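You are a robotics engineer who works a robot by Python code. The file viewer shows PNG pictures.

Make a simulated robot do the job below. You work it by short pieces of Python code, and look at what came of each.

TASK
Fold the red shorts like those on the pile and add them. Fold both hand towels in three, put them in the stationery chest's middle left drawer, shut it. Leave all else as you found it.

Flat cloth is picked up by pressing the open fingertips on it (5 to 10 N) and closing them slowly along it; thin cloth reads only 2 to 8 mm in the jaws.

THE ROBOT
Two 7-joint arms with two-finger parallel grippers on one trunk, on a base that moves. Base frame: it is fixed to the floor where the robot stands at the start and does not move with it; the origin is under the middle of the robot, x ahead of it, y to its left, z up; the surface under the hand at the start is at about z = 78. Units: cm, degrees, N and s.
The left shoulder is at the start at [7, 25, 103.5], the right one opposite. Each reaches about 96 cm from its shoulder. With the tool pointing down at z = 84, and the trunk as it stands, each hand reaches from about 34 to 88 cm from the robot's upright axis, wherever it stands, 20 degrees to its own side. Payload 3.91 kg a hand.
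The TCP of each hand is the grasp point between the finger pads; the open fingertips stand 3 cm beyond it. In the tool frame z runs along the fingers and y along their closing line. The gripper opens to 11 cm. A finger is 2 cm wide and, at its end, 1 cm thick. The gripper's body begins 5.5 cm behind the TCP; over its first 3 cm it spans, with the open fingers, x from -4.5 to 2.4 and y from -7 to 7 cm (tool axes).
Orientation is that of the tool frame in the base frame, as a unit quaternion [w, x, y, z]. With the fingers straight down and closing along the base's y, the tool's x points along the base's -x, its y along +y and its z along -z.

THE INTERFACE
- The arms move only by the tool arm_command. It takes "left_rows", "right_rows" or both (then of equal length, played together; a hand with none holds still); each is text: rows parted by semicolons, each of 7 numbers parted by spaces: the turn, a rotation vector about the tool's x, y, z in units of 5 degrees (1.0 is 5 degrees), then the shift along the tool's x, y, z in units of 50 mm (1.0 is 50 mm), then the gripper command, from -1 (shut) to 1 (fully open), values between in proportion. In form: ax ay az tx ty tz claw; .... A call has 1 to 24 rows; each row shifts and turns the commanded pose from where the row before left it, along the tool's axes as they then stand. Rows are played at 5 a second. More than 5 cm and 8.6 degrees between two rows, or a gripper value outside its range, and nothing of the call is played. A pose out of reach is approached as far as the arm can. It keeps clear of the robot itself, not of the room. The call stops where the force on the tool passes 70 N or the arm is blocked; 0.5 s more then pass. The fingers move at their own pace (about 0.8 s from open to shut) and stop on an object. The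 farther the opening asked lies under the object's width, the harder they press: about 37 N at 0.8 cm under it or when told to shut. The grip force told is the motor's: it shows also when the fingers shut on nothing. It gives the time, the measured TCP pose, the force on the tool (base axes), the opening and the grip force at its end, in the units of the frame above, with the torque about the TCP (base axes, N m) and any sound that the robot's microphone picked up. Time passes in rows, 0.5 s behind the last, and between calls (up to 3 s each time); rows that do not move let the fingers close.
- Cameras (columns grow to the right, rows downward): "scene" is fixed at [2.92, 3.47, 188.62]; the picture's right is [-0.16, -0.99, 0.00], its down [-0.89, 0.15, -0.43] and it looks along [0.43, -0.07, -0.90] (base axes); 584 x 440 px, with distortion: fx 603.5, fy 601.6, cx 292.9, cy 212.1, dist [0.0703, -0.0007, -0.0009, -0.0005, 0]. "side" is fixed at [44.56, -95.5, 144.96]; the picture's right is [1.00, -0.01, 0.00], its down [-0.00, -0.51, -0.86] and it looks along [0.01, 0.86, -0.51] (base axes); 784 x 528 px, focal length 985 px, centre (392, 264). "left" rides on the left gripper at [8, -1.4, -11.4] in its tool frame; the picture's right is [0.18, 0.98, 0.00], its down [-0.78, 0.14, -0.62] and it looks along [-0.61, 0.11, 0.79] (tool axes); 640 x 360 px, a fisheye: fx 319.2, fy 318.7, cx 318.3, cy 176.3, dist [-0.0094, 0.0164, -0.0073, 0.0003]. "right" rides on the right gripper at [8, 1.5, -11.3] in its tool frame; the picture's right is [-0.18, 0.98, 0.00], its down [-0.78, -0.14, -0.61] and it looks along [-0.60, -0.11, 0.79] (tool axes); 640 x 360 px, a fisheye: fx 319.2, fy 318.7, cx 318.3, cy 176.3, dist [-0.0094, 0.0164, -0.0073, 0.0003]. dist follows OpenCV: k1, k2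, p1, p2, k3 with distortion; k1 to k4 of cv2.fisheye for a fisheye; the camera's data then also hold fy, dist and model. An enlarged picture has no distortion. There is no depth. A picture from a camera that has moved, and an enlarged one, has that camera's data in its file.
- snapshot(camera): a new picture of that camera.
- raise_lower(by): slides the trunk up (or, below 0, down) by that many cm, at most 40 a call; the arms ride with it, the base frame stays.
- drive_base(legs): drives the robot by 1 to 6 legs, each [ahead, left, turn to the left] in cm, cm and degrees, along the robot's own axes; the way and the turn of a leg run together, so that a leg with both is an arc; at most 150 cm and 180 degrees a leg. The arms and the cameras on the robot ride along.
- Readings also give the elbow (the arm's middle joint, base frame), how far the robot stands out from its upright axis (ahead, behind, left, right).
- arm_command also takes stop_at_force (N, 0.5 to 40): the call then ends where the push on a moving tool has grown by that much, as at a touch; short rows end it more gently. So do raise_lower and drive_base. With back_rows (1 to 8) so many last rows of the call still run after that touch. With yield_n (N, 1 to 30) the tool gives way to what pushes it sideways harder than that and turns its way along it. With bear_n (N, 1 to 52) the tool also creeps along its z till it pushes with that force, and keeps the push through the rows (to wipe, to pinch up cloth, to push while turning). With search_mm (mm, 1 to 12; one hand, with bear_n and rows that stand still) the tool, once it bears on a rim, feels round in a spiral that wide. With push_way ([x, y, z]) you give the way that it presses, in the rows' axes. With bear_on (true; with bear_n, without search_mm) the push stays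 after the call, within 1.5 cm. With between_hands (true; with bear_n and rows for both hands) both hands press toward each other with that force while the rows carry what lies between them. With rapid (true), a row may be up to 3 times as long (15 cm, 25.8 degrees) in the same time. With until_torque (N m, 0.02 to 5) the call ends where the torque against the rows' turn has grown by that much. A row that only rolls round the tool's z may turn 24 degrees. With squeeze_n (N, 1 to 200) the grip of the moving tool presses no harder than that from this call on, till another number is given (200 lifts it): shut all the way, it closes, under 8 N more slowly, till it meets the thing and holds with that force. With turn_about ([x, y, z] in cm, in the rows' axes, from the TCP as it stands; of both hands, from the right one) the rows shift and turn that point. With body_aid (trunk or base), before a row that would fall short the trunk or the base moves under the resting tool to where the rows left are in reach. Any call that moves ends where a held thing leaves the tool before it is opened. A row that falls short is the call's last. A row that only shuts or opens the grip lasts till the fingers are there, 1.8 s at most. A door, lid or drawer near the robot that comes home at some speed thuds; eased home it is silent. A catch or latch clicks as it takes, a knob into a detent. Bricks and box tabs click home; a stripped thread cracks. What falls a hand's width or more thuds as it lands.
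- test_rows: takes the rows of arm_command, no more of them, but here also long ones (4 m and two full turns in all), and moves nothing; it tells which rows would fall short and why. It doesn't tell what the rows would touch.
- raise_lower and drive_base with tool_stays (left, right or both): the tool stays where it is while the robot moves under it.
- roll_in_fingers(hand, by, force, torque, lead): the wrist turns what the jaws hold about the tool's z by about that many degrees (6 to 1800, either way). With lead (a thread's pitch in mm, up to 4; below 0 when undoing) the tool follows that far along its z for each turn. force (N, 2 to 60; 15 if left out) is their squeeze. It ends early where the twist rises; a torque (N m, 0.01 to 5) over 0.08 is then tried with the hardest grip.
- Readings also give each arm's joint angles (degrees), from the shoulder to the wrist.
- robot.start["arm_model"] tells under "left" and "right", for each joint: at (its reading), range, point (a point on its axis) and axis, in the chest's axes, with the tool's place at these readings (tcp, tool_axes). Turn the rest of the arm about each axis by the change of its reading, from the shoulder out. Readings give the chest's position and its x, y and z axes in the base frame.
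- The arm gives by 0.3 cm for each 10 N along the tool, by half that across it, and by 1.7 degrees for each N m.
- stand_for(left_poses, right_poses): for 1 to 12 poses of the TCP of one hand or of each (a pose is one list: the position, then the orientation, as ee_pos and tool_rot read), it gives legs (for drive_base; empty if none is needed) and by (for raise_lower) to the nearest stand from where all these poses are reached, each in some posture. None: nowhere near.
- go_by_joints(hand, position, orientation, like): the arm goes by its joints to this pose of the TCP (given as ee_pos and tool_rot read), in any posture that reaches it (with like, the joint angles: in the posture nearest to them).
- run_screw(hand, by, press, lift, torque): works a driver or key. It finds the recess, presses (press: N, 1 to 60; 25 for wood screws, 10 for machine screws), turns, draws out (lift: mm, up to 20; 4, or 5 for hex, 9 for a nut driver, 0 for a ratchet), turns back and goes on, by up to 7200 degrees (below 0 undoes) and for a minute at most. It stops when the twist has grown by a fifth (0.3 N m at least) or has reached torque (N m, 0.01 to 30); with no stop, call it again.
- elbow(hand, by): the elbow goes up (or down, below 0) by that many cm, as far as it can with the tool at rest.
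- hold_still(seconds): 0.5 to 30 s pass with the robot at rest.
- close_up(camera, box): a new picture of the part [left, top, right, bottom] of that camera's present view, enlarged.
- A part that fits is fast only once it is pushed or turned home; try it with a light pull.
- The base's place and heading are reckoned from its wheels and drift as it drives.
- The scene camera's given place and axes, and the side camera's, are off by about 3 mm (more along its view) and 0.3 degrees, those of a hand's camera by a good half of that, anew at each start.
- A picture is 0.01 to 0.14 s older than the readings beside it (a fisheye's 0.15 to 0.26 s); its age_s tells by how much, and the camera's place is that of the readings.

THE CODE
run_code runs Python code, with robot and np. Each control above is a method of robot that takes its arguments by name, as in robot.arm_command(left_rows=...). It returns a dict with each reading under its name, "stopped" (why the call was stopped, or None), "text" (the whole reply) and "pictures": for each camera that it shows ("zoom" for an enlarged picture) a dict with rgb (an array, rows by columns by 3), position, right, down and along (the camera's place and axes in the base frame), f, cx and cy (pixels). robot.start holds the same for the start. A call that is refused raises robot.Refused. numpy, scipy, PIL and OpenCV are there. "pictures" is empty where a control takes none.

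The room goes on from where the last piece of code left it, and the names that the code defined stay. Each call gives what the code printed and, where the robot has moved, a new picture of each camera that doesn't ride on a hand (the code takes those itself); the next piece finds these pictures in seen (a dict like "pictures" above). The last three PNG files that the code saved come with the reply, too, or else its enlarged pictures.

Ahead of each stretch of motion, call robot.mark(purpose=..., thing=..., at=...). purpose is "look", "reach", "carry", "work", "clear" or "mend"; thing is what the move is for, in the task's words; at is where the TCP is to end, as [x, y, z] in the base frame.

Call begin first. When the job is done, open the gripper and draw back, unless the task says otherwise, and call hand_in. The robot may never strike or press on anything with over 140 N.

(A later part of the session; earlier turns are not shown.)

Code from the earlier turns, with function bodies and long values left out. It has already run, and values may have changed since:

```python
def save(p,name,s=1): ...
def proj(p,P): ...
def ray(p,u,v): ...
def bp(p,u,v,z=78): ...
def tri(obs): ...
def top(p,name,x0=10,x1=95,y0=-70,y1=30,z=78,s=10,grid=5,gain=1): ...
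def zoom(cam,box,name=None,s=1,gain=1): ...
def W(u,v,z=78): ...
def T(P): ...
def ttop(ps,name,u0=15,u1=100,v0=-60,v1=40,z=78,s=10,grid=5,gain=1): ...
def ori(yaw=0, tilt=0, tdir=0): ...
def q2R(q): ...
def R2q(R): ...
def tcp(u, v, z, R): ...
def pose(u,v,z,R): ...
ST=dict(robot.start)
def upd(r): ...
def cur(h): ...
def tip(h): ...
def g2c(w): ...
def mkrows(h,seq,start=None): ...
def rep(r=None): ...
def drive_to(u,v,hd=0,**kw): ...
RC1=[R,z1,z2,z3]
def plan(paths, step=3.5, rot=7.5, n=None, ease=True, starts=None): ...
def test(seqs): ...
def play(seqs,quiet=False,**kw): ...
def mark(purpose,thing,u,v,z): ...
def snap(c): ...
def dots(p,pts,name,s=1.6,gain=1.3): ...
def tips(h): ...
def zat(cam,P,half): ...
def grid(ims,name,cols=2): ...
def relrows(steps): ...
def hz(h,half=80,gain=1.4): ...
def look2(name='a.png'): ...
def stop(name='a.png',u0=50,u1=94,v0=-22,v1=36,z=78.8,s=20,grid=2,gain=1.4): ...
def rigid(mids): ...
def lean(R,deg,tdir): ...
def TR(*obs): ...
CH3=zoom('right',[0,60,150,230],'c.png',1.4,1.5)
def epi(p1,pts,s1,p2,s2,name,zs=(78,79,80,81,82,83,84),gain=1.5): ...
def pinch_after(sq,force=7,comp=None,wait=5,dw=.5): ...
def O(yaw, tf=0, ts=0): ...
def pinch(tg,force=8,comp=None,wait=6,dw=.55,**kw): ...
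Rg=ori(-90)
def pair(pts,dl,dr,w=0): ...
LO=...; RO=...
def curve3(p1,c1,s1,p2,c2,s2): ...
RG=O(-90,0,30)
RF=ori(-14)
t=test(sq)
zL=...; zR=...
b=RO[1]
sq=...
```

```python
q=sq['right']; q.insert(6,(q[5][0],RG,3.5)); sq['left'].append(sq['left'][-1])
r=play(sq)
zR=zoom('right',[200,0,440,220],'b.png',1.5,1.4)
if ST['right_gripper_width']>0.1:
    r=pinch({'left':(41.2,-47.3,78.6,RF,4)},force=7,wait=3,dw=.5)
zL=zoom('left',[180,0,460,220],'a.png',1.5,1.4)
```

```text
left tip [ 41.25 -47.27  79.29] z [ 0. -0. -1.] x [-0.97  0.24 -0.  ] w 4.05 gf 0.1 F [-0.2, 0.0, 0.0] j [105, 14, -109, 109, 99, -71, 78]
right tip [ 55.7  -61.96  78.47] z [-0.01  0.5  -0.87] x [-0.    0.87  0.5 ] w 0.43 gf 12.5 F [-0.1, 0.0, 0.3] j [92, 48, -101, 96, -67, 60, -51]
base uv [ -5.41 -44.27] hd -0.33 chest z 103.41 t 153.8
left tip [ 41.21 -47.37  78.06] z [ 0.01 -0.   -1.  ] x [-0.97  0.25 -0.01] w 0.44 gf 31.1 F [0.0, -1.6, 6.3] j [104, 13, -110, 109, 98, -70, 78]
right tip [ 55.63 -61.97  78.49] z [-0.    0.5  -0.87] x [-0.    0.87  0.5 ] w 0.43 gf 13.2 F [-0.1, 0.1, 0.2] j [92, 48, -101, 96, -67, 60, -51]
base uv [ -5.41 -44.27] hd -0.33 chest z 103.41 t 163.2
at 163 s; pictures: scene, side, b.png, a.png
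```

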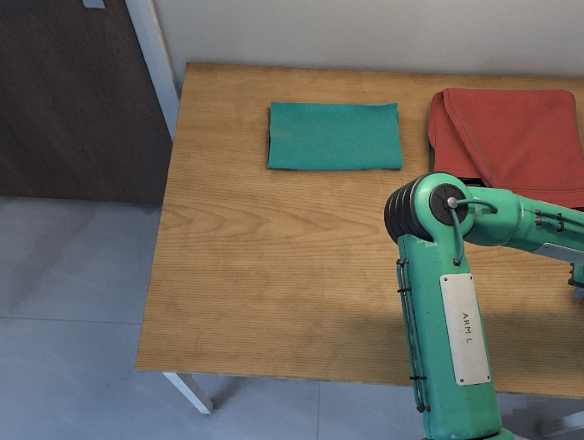

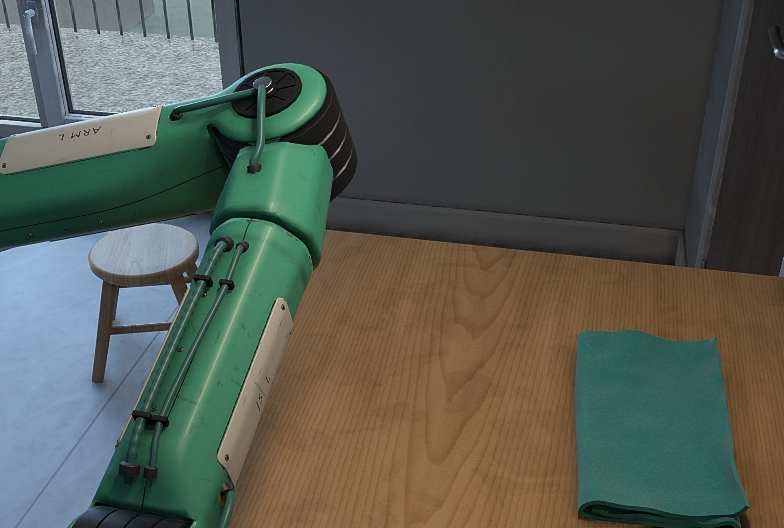

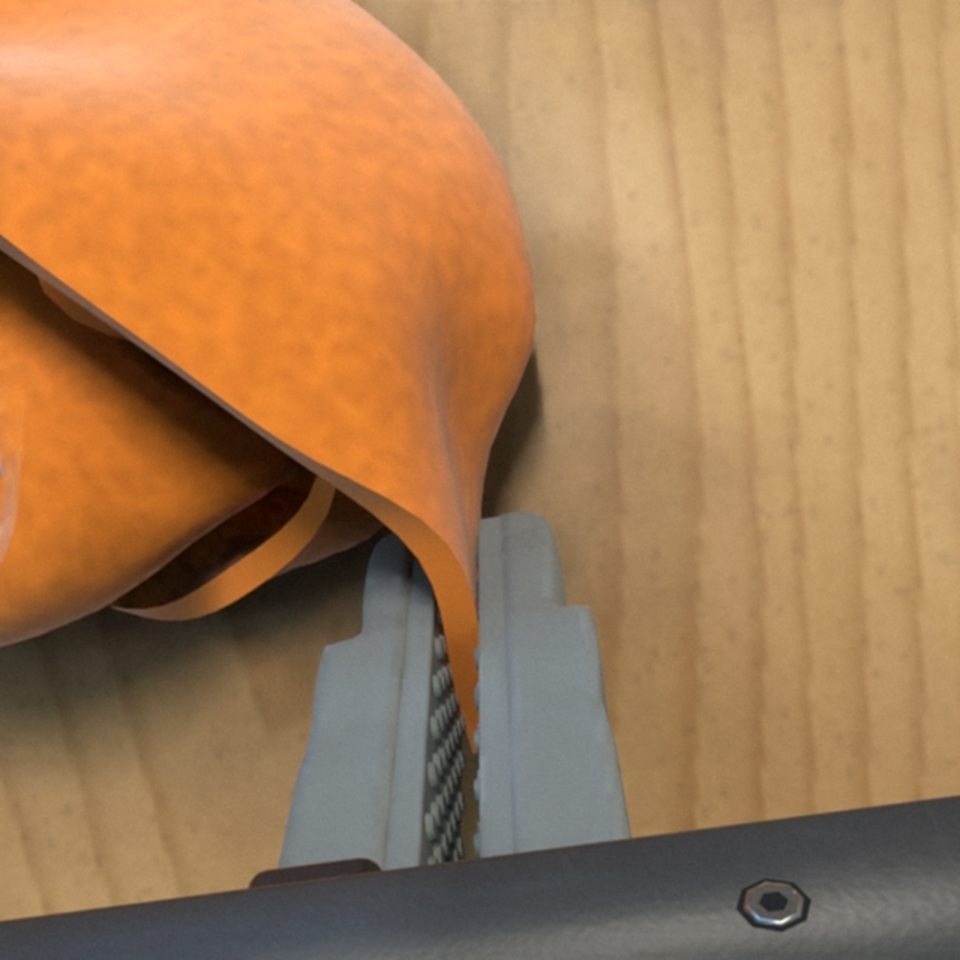

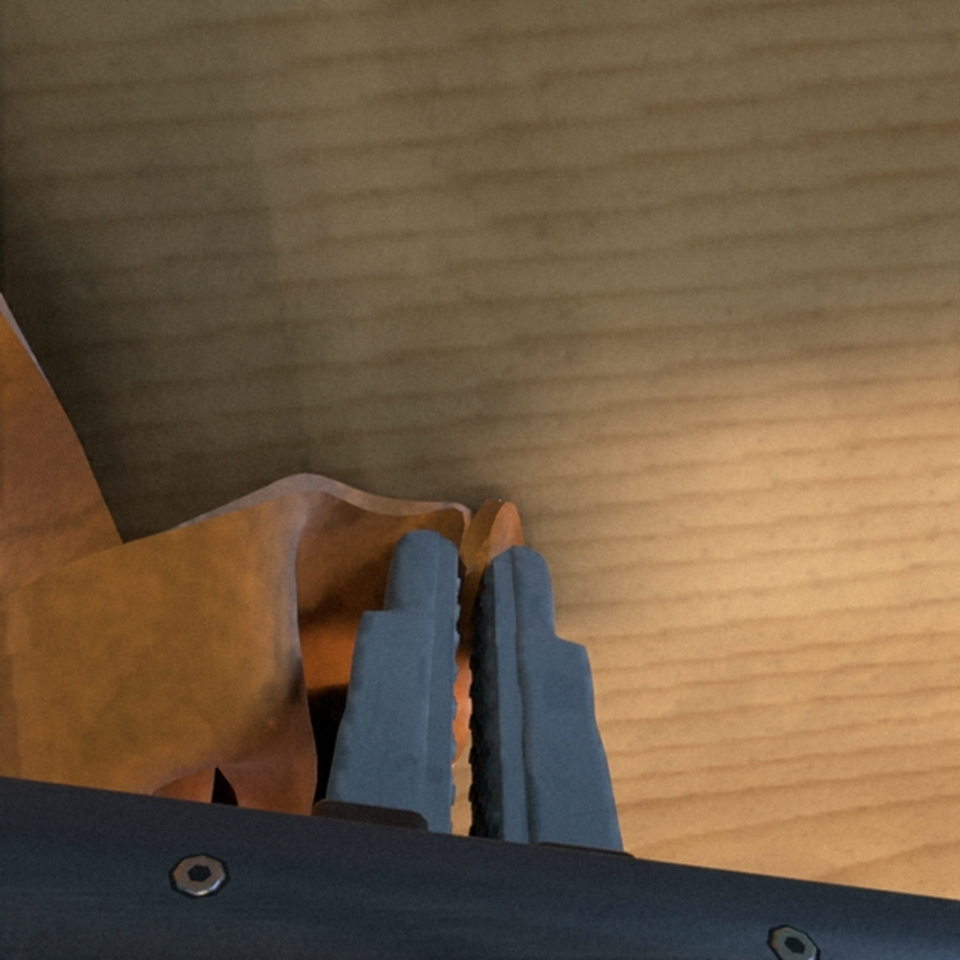

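```python
rep()
mark('work','orange hand towel',42,-31,123)
sq=plan({'left':[(41.5,-45.5,85,O(-25),0),(43,-38,97,O(-62,4),0),(43,-33,110,O(-88,18),0),(41,-31,123,O(-90,28,4),0)],
         'right':[(55,-61,85,O(-85,0,24),0),(50,-58,97,O(-85,5,14),0),(44,-54.5,110,O(-90,18,8),0),(41,-52.8,123,O(-90,28,6),0)]},step=2.6)
t=test(sq)
if 'every row' in t['text']:
    r=play(sq)
    grid([dots(snap('left'),[],None),dots(snap('right'),[],None)],'b.png',1)
```

```text
left tip [ 41.21 -47.37  78.06] z [ 0.01 -0.   -1.  ] x [-0.97  0.25 -0.01] w 0.44 gf 31.1 F [0.0, -1.6, 6.3] j [104, 13, -110, 109, 98, -70, 78]
right tip [ 55.63 -61.97  78.49] z [-0.    0.5  -0.87] x [-0.    0.87  0.5 ] w 0.43 gf 13.2 F [-0.1, 0.1, 0.2] j [92, 48, -101, 96, -67, 60, -51]
base uv [ -5.41 -44.27] hd -0.33 chest z 103.41 t 163.2
21 rows: every row is in reach
left tip [ 41.13 -31.02 122.69] z [ 0.46  0.07 -0.88] x [-0.03  1.    0.06] w 0.49 gf 12.9 F [0.3, 0.0, -0.3] j [143, 35, -90, 105, 113, -102, -18]
right tip [ 40.93 -52.65 123.01] z [ 0.47  0.1  -0.88] x [-0.05  0.99  0.09] w 0.41 gf 12.4 F [0.1, -0.1, -0.3] j [142, 32, -88, 104, -65, 93, -16]
base uv [ -5.41 -44.27] hd -0.33 chest z 103.41 t 168.6
at 169 s; pictures: scene, side, b.png
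```

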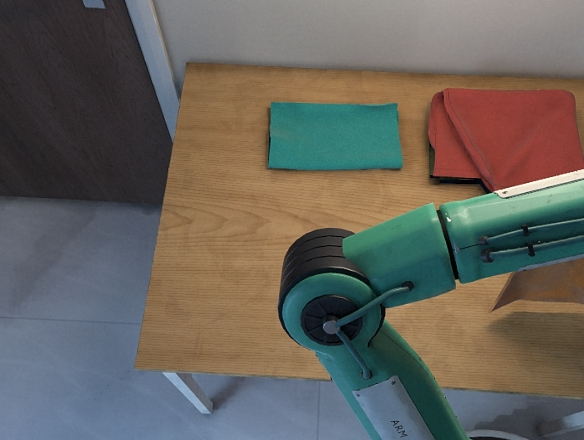

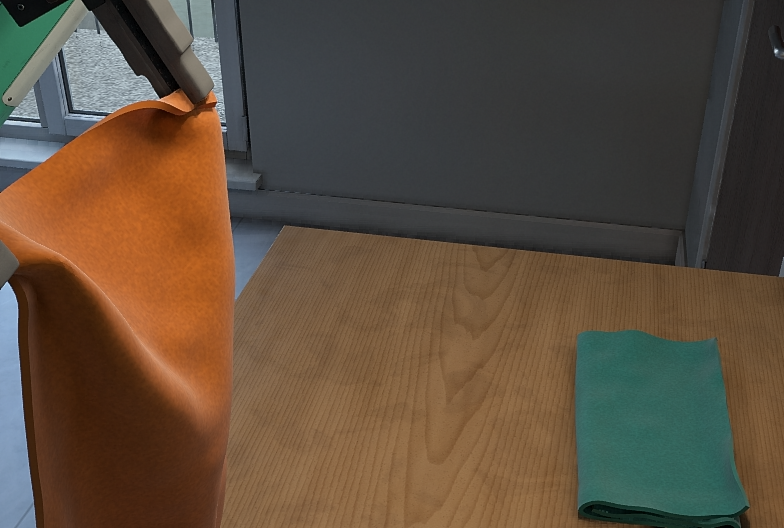

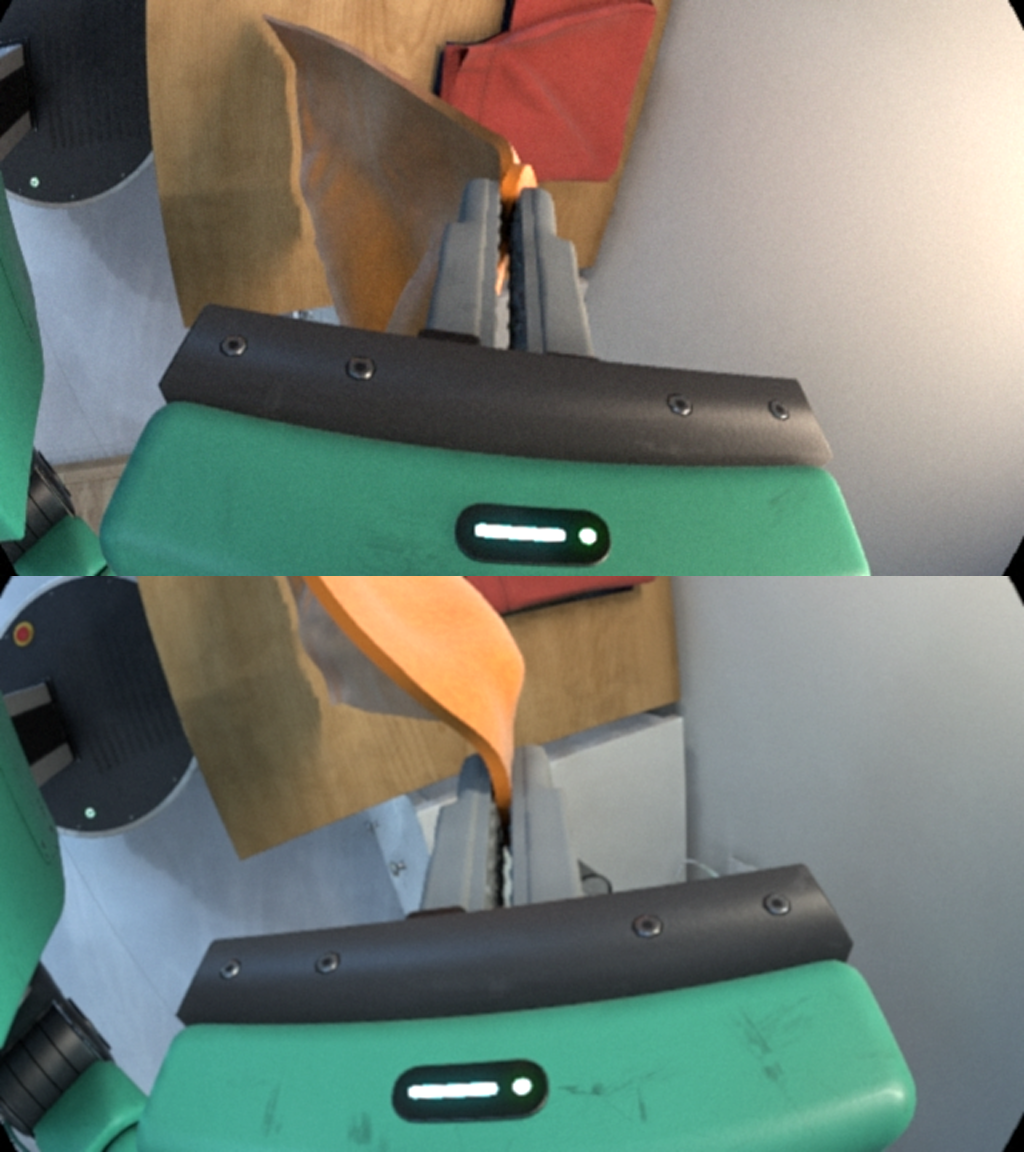

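```python
mark('carry','orange hand towel',60,12,123)
r=drive_to(-8,-2.5,0)
zs=zoom('scene',[230,130,460,320],'b.png',1.8,1.5)
zd=zoom('side',[100,0,500,500],'a.png',1.3,1.4)
```

```text
left tip [ 38.63  10.44 122.72] z [ 0.46  0.07 -0.88] x [-0.03  1.    0.06] w 0.49 gf 12.9 F [0.2, -0.1, -0.6] j [143, 35, -90, 105, 113, -102, -18]
right tip [ 38.58 -11.2  122.94] z [ 0.47  0.1  -0.88] x [-0.05  0.99  0.09] w 0.41 gf 12.1 F [0.6, -0.3, -0.5] j [142, 32, -88, 104, -65, 93, -16]
base uv [-7.89 -2.97] hd -0.13 chest z 103.43 t 172.4
at 173 s; pictures: scene, side, b.png, a.png
```

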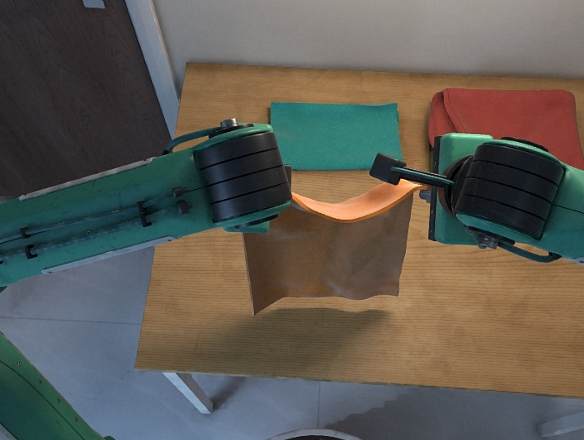

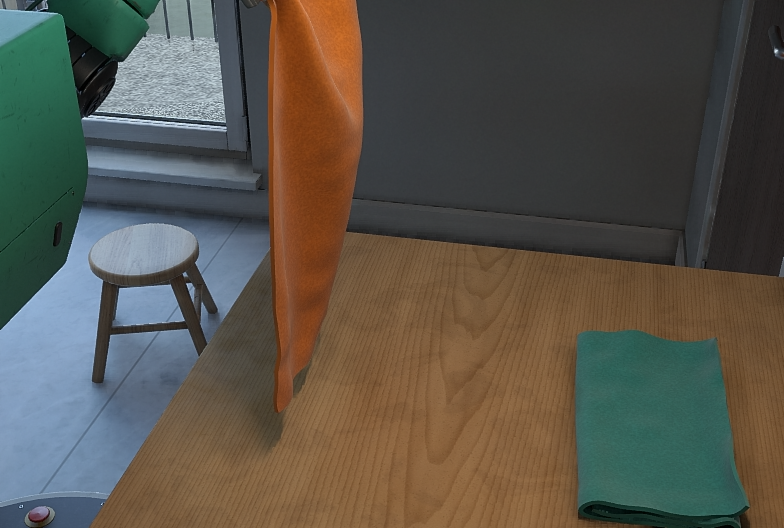

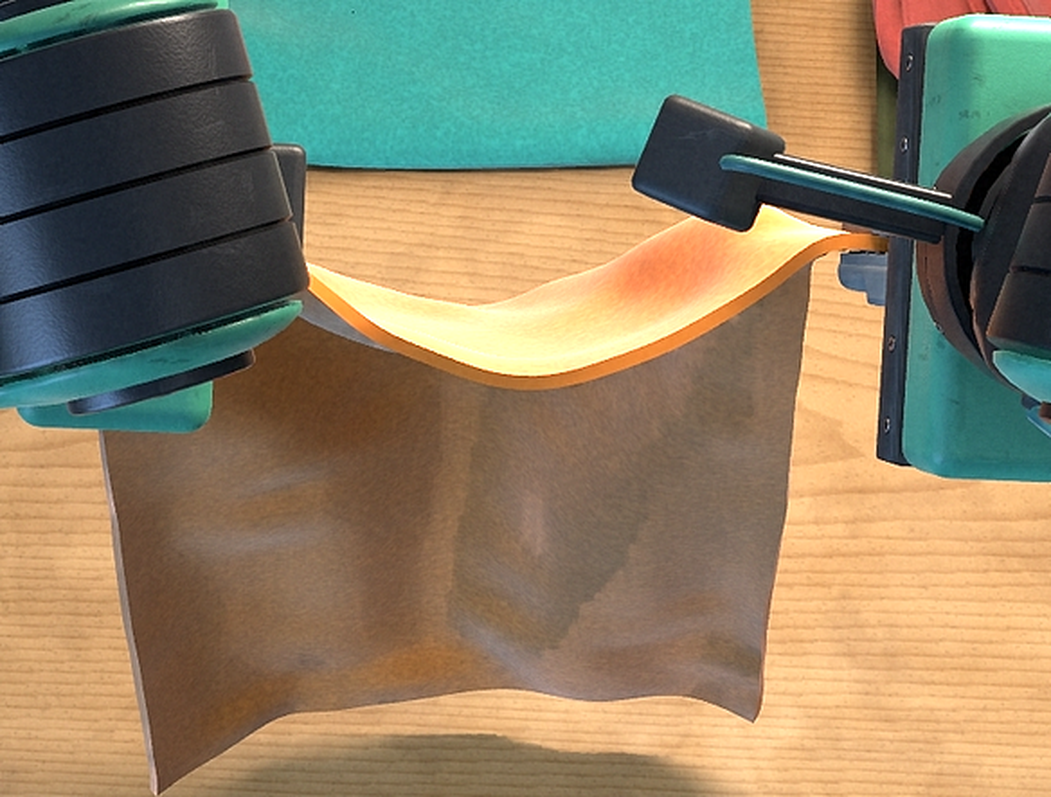

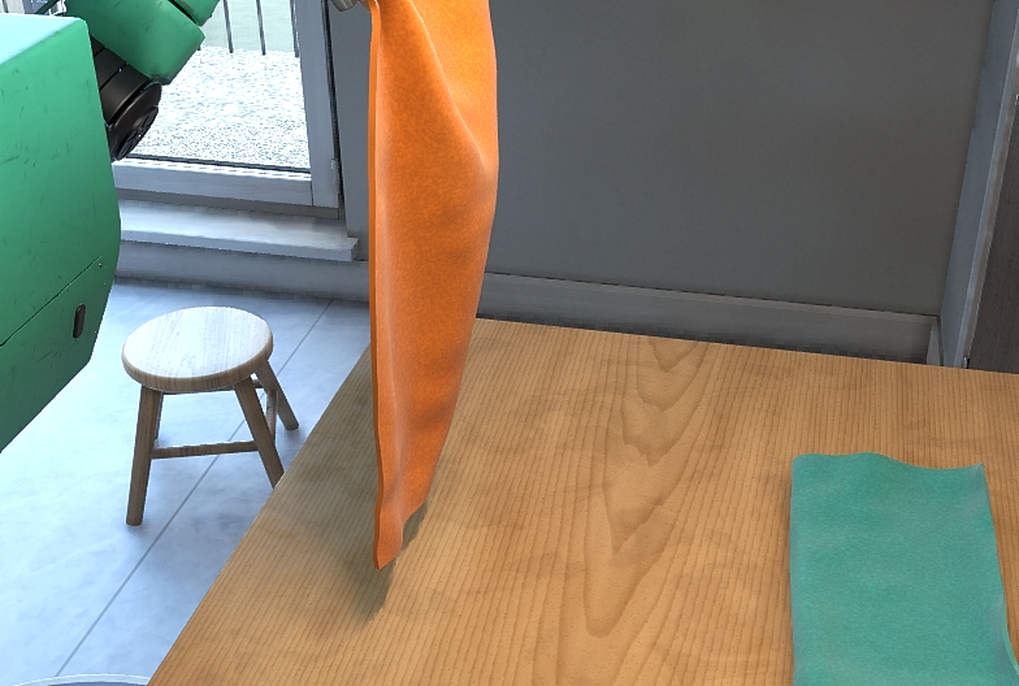

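```python
S=seen['scene'];D=seen['side']
TR((S,398,296,1),(D,278,412,1))
mark('work','orange hand towel',38,11.6,80.5)
sq=plan({'left':[(50,11.3,123,O(-90,26,4),0),(61,11.6,122,O(-90,24,4),0)],'right':[(50,-12.0,123.2,O(-90,26,6),0),(61,-12.3,122.2,O(-90,24,6),0)]},step=2.6)
t=test(sq)
if 'every row' in t['text']:
    r=play(sq)
    zd=zoom('side',[380,0,784,500],'a.png',1.3,1.4)
```

```text
[ 37.4  -12.87  83.45] [0.43 0.43]
10 rows: every row is in reach
left tip [ 61.02  11.85 122.02] z [ 0.41  0.07 -0.91] x [-0.03  1.    0.06] w 0.49 gf 13.2 F [0.0, -0.2, -0.2] j [130, 22, -96, 67, 100, -98, -45]
right tip [ 61.04 -12.04 122.19] z [ 0.41  0.1  -0.91] x [-0.05  0.99  0.09] w 0.41 gf 12.0 F [0.3, 0.2, -0.4] j [129, 20, -94, 66, -73, 92, -44]
base uv [-7.9  -2.95] hd -0.13 chest z 103.4 t 176.4
at 177 s; pictures: scene, side, a.png
```

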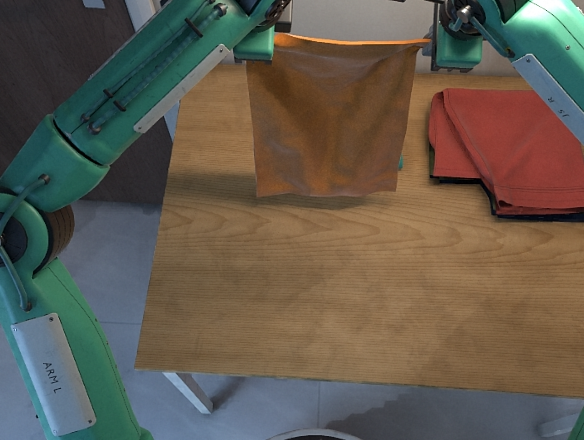

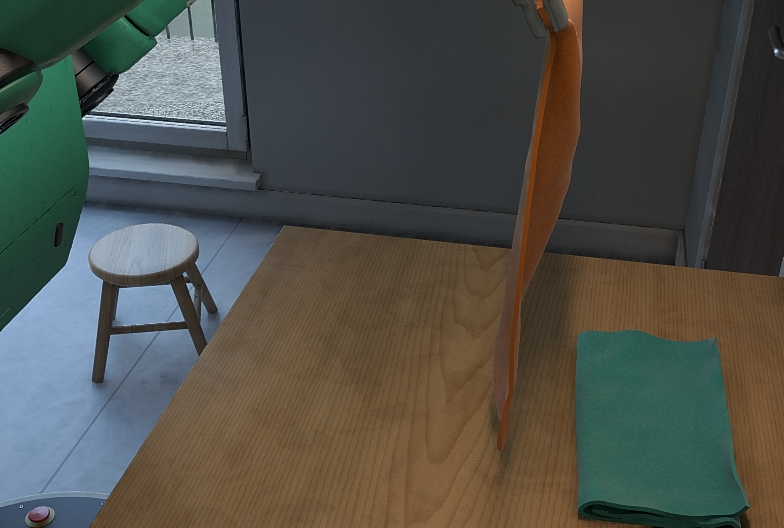

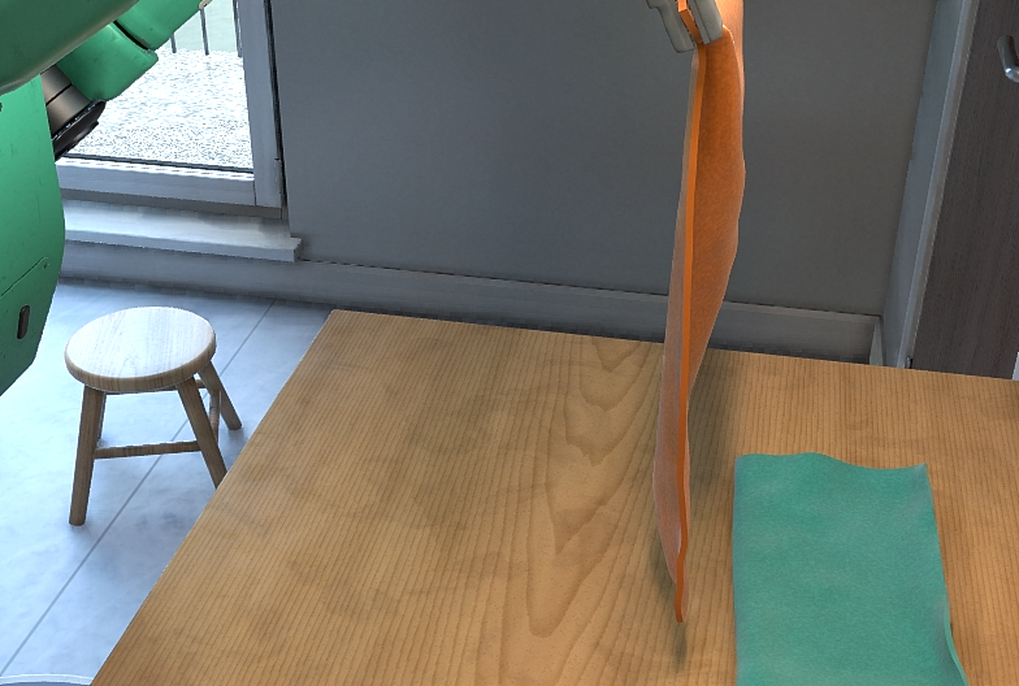

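```python
S=seen['scene'];D=seen['side']
TR((S,396,191,1),(D,501,450,1))
L=snap('left');zl=zoom('left',[140,0,400,200],'a.png',1.4,1.4)
zs=zoom('scene',[225,15,465,215],'b.png',1.9,1.5)
for z in (80,82,84,86): print(z,np.round(T(bp(S,257,197,z)),1),proj(L,bp(S,257,197,z)).round(),(proj(zl,bp(S,257,197,z))*1.4).round())
```

```text
[ 59.25 -13.09  82.85] [0.35 0.35]
80 [57.5 14.4 80. ] [194.   2.] [223. 149.]
82 [56.5 14.2 82. ] [188.   4.] [203. 154.]
84 [55.4 14.  84. ] [182.   7.] [181. 160.]
86 [54.4 13.8 86. ] [176.   9.] [158. 167.]
at 181 s; pictures: a.png, b.png
```

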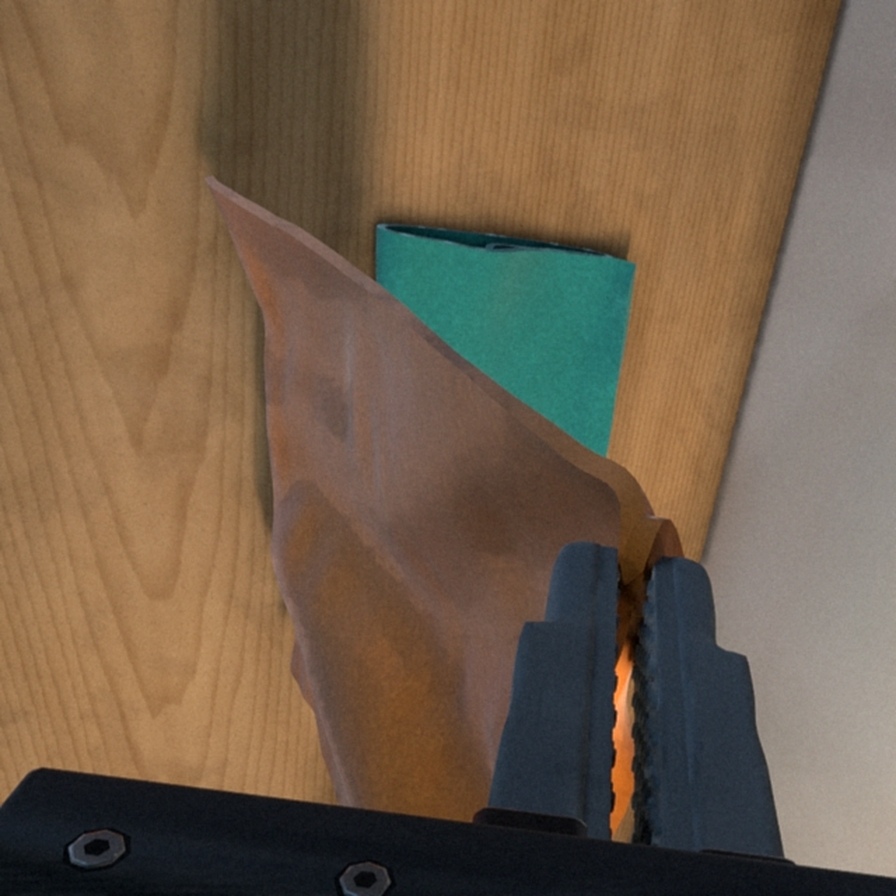

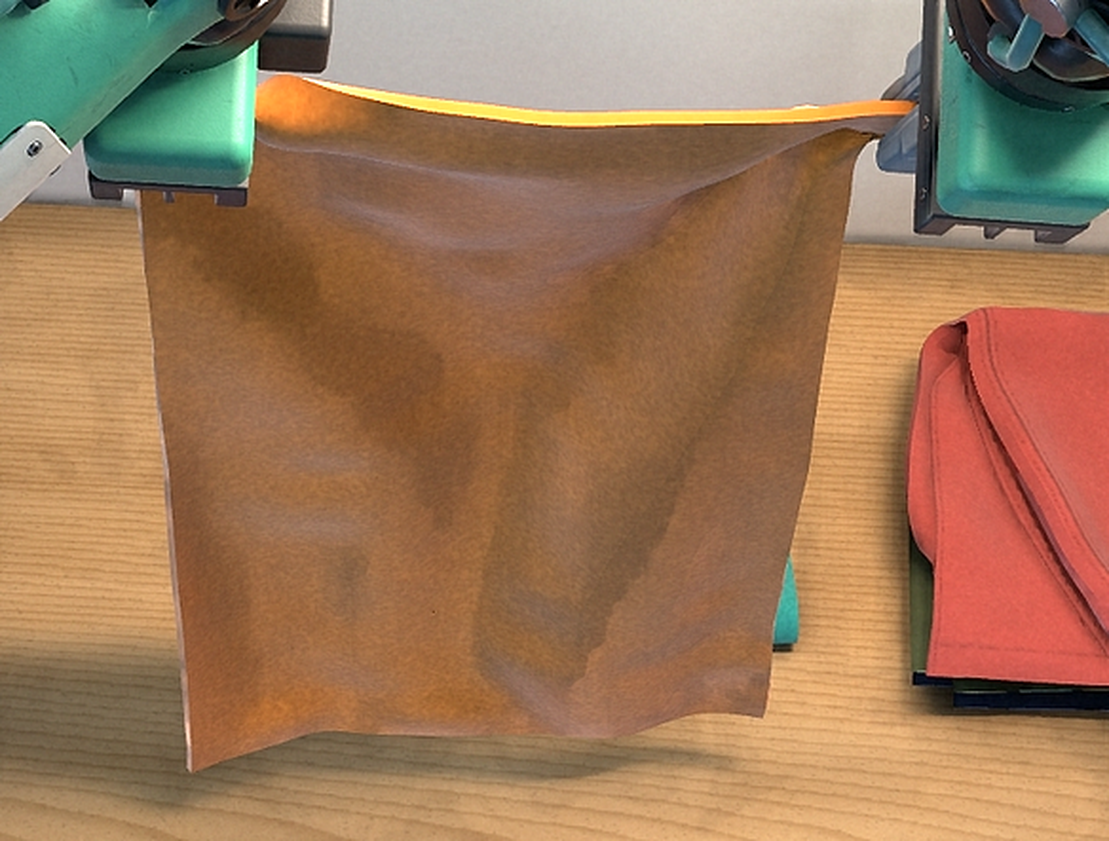

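```python
pts=[(62.8,119.3,24),(61,117.3,23),(55,114.5,20),(46,105,13),(36.5,95.2,5),(33.8,91,0),(35.5,85.3,-8),(41.0,80.7,-16)]
sq=plan({'left':[(u,11.95,z,O(-90,tf,4),0) for u,z,tf in pts],'right':[(u,-12.15,z+.1,O(-90,tf,6),0) for u,z,tf in pts]},step=2.9)
t=test(sq)
if 'every row' in t['text']:
    r=play(sq)
    stop('a.png',24,68,-20,20,78.6,22)
    zd=zoom('side',[160,230,560,528],'b.png',1.3,1.4)
```

```text
22 rows: every row is in reach
left tip [40.95 11.85 80.67] z [-0.27  0.06 -0.96] x [0.01 1.   0.06] w 0.49 gf 12.9 F [-0.6, -0.2, -0.5] j [103, 35, -109, 107, 111, -85, -23]
right tip [ 40.94 -12.11  80.82] z [-0.28  0.11 -0.96] x [0.03 0.99 0.1 ] w 0.4 gf 11.9 F [0.1, 0.1, -0.3] j [102, 33, -107, 106, -66, 77, -22]
base uv [-7.9  -2.95] hd -0.13 chest z 103.46 t 186.1
at 186 s; pictures: scene, side, a.png, b.png
```

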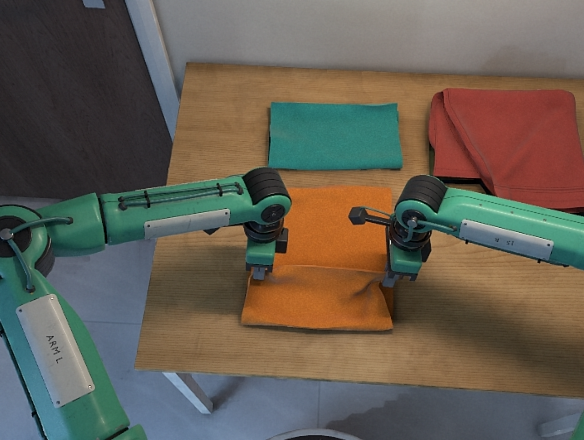

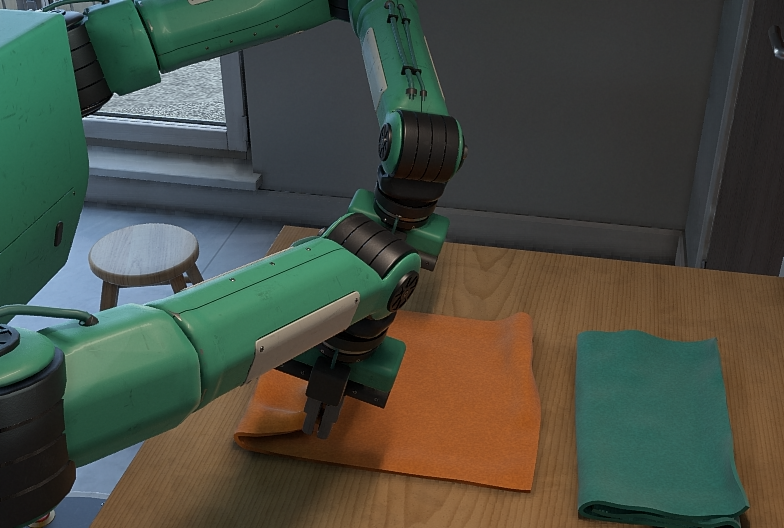

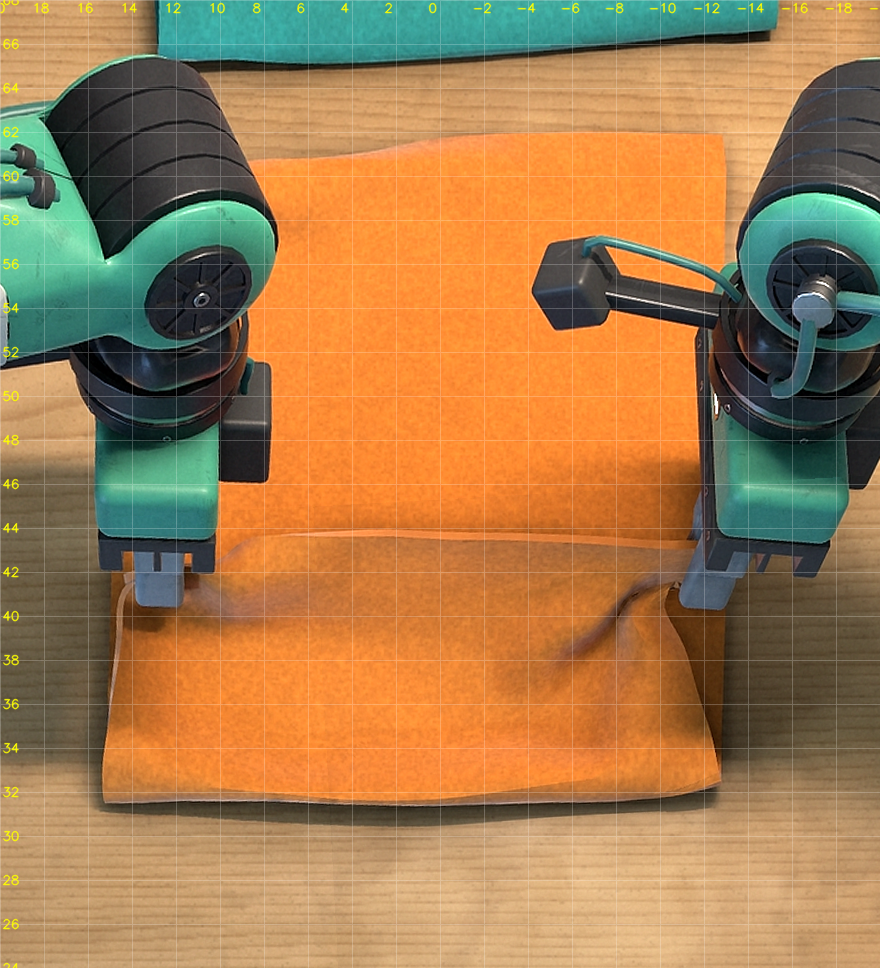

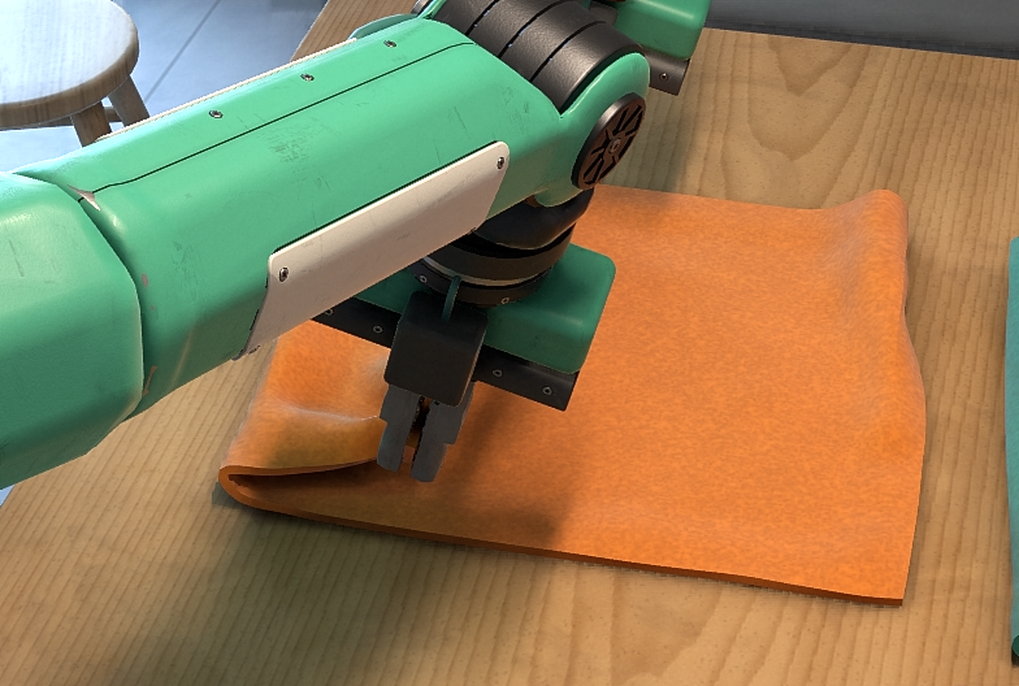

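```python
mark('clear','orange hand towel',58.5,12.5,82.5)
pts=[(43.4,80.4,-16,0),(43.7,80.5,-12,3.2),(48.8,80.1,0,3.8),(53,82.5,0,4),(58,83.3,0,4)]
sq=plan({'left':[(u,v,z,O(-90,tf,ts),w) for (u,z,tf,w),v,ts in zip(pts,(12,12,12.1,12.3,12.5),(3,2,0,0,0))],
         'right':[(u,v,z,O(-90,tf,ts),w) for (u,z,tf,w),v,ts in zip(pts,(-12.2,-12.2,-11.8,-11.5,-11.3),(5,3,0,0,0))]},step=1.4,rot=3)
for h in sq: sq[h]=[(p,R,(0 if w<1.2 else w)) for p,R,w in sq[h]]
t=test(sq)
if 'every row' in t['text']:
    r=play(sq)
    stop('a.png',24,68,-20,20,78.6,22)
    zd=zoom('side',[200,230,600,528],'b.png',1.3,1.4)
    L=snap('left');R=snap('right'); zL=zoom('left',[180,0,460,200]);zR=zoom('right',[180,0,460,200]); grid([dots(zL,[],None,.95),dots(zR,[],None,.95)],'c.png',2)
```

```text
16 rows: every row is in reach
left tip [58.   12.37 83.28] z [-0.  0. -1.] x [0.01 1.   0.  ] w 3.8 gf 0.0 F [0.0, -0.3, 0.0] j [103, 30, -106, 85, 102, -81, -38]
right tip [ 58.03 -11.28  83.33] z [ 0.  0. -1.] x [0. 1. 0.] w 3.82 gf 0.0 F [0.3, -0.2, -0.1] j [104, 21, -107, 81, -76, 80, -33]
base uv [-7.9  -2.95] hd -0.13 chest z 103.36 t 189.7
at 190 s; pictures: scene, side, a.png, b.png, c.png
```

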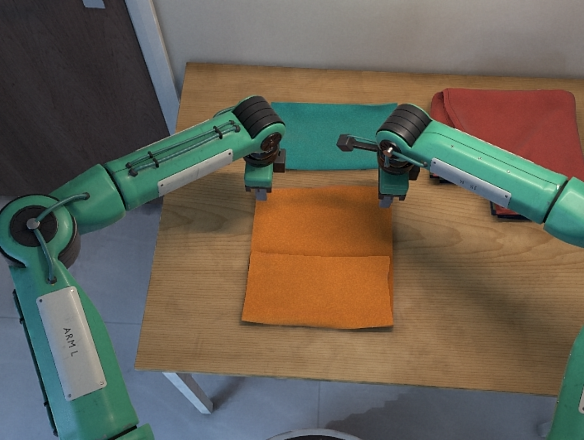

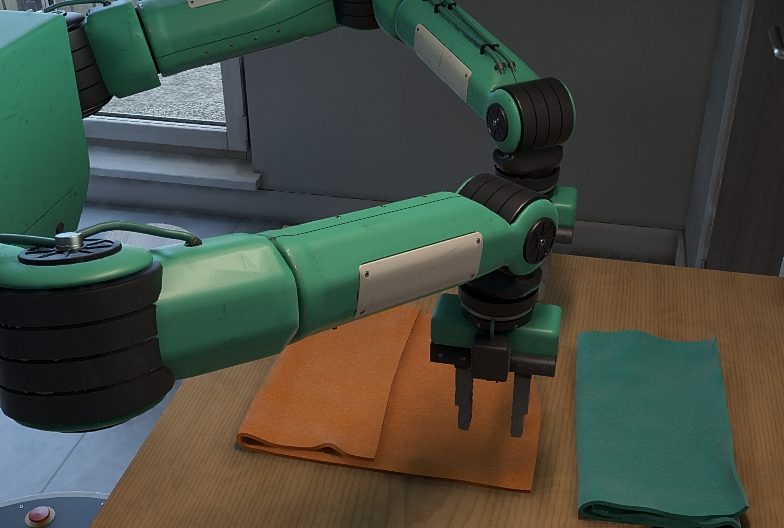

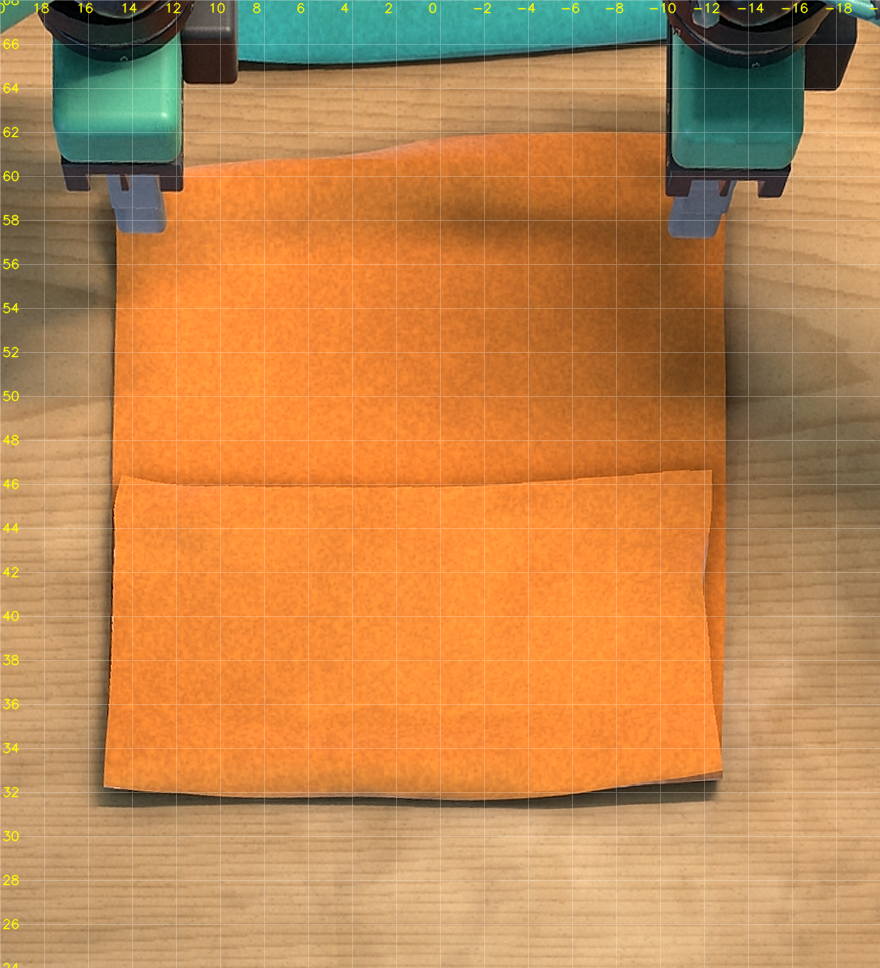

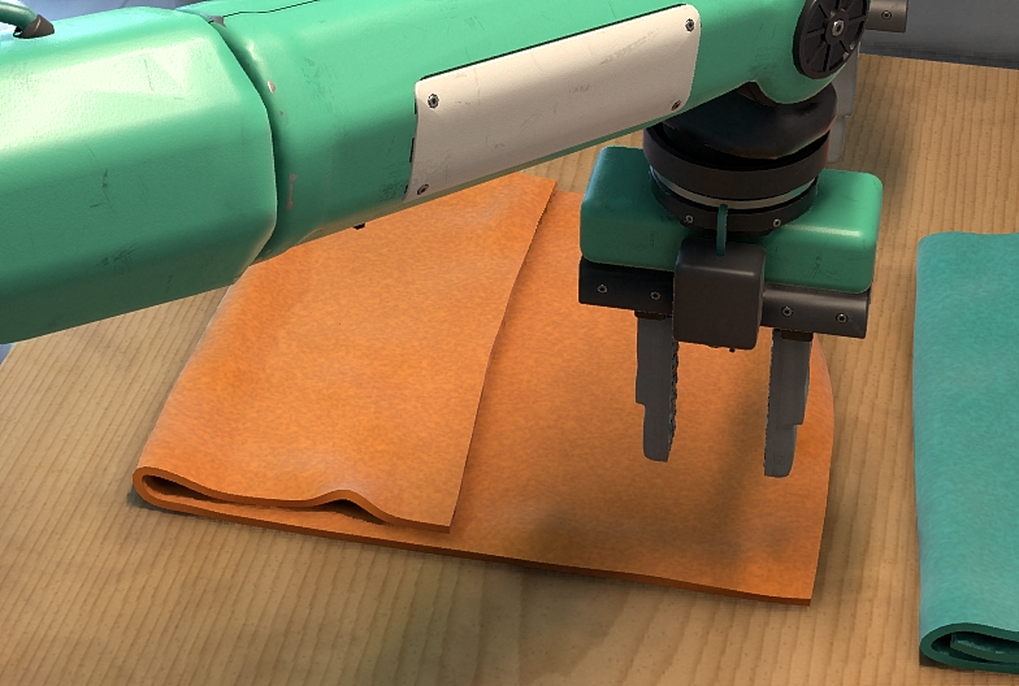

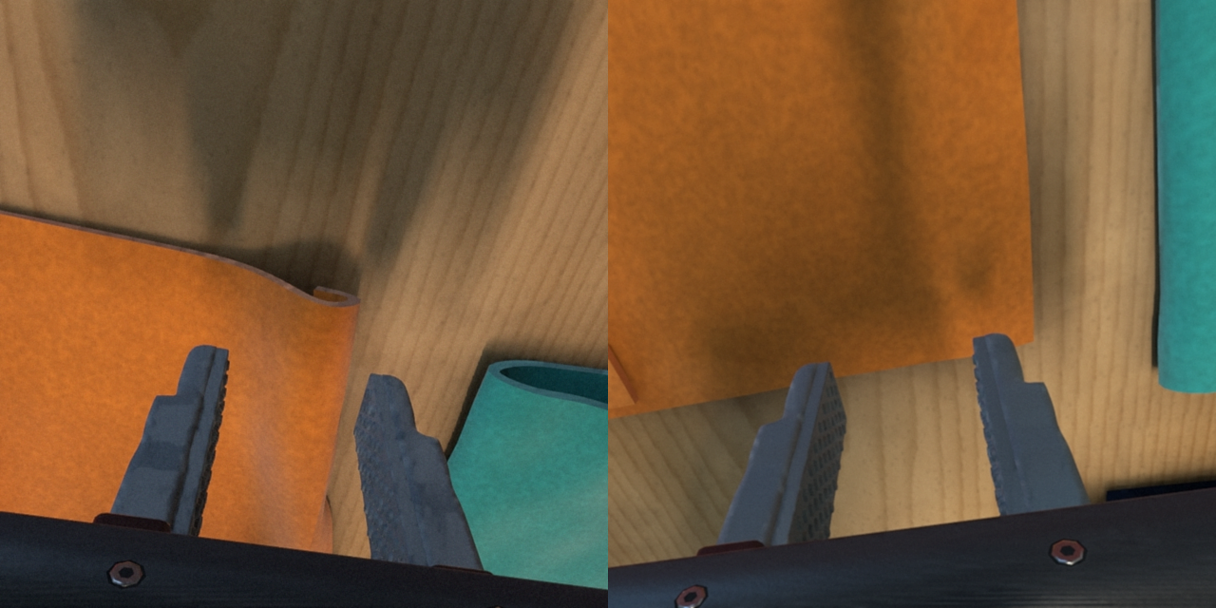

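```python
for (a,b),z in[((358,298),79.2),((315,290),78.3),((240,262),78.5),((120,233),78.4),((335,303),79.9)]: print(np.round(T(bp(zL,a/.95,b/.95,z)),1))
cr=T(bp(zR,(1035-608)/.95,343/.95,78.4));print(cr)
zoom('left',[290,40,370,110],'a.png',1.2,1.5)
```

```text
[59.7 13.7 79.2]
[58.3 13.4 78.3]
[55.7 14.  78.5]
[51.8 14.2 78.4]
[58.9 13.7 79.9]
[ 62.45157328 -13.00956037  78.4       ]
at 190 s; pictures: a.png
```

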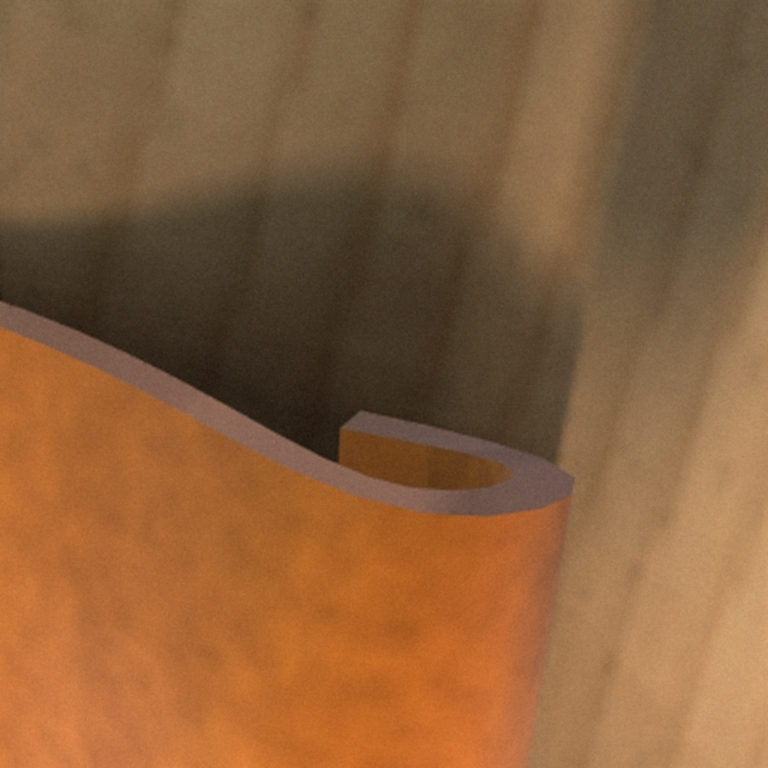

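```python
mark('reach','orange hand towel',58.7,12.1,78.1)
sq=plan({'left':[(58.7,12.1,80.3,Rg,4)],'right':[(60.05,-11.3,80.3,Rg,4)]},n=3)
rows={}
for h,t in {'left':(58.7,12.1),'right':(60.05,-11.3)}.items():
    q=sq[h]+[(tcp(t[0],t[1],79.2,Rg),Rg,4),(tcp(t[0],t[1],78.6,Rg),Rg,4)]
    ws=np.linspace(4,1.3,7); c=-.35 if h=='left' else -.5
    rows[h+'_rows']=mkrows(h,q[:3]); sq[h]=q[:3]
play(sq,quiet=True)
r=pinch({'left':(58.7,12.1,78.6,Rg,4),'right':(60.05,-11.3,78.7,Rg,4)},force=7,comp={'left':-.35,'right':-.5},wait=4,dw=.5,squeeze_n=12)
look2()
```

```text
left tip [57.71 12.03 77.82] z [-0.   -0.01 -1.  ] x [-0.    1.   -0.01] w 1.4 gf 10.5 F [-2.6, -0.9, 8.3] j [98, 30, -108, 85, 99, -77, -36]
right tip [ 58.78 -11.23  78.02] z [ 0.    0.01 -1.  ] x [0.01 1.   0.01] w 1.18 gf 10.3 F [0.0, 0.8, 6.8] j [99, 20, -109, 79, -79, 76, -34]
base uv [-7.91 -2.95] hd -0.13 chest z 103.39 t 194.8
at 195 s; pictures: scene, side, a.png
```

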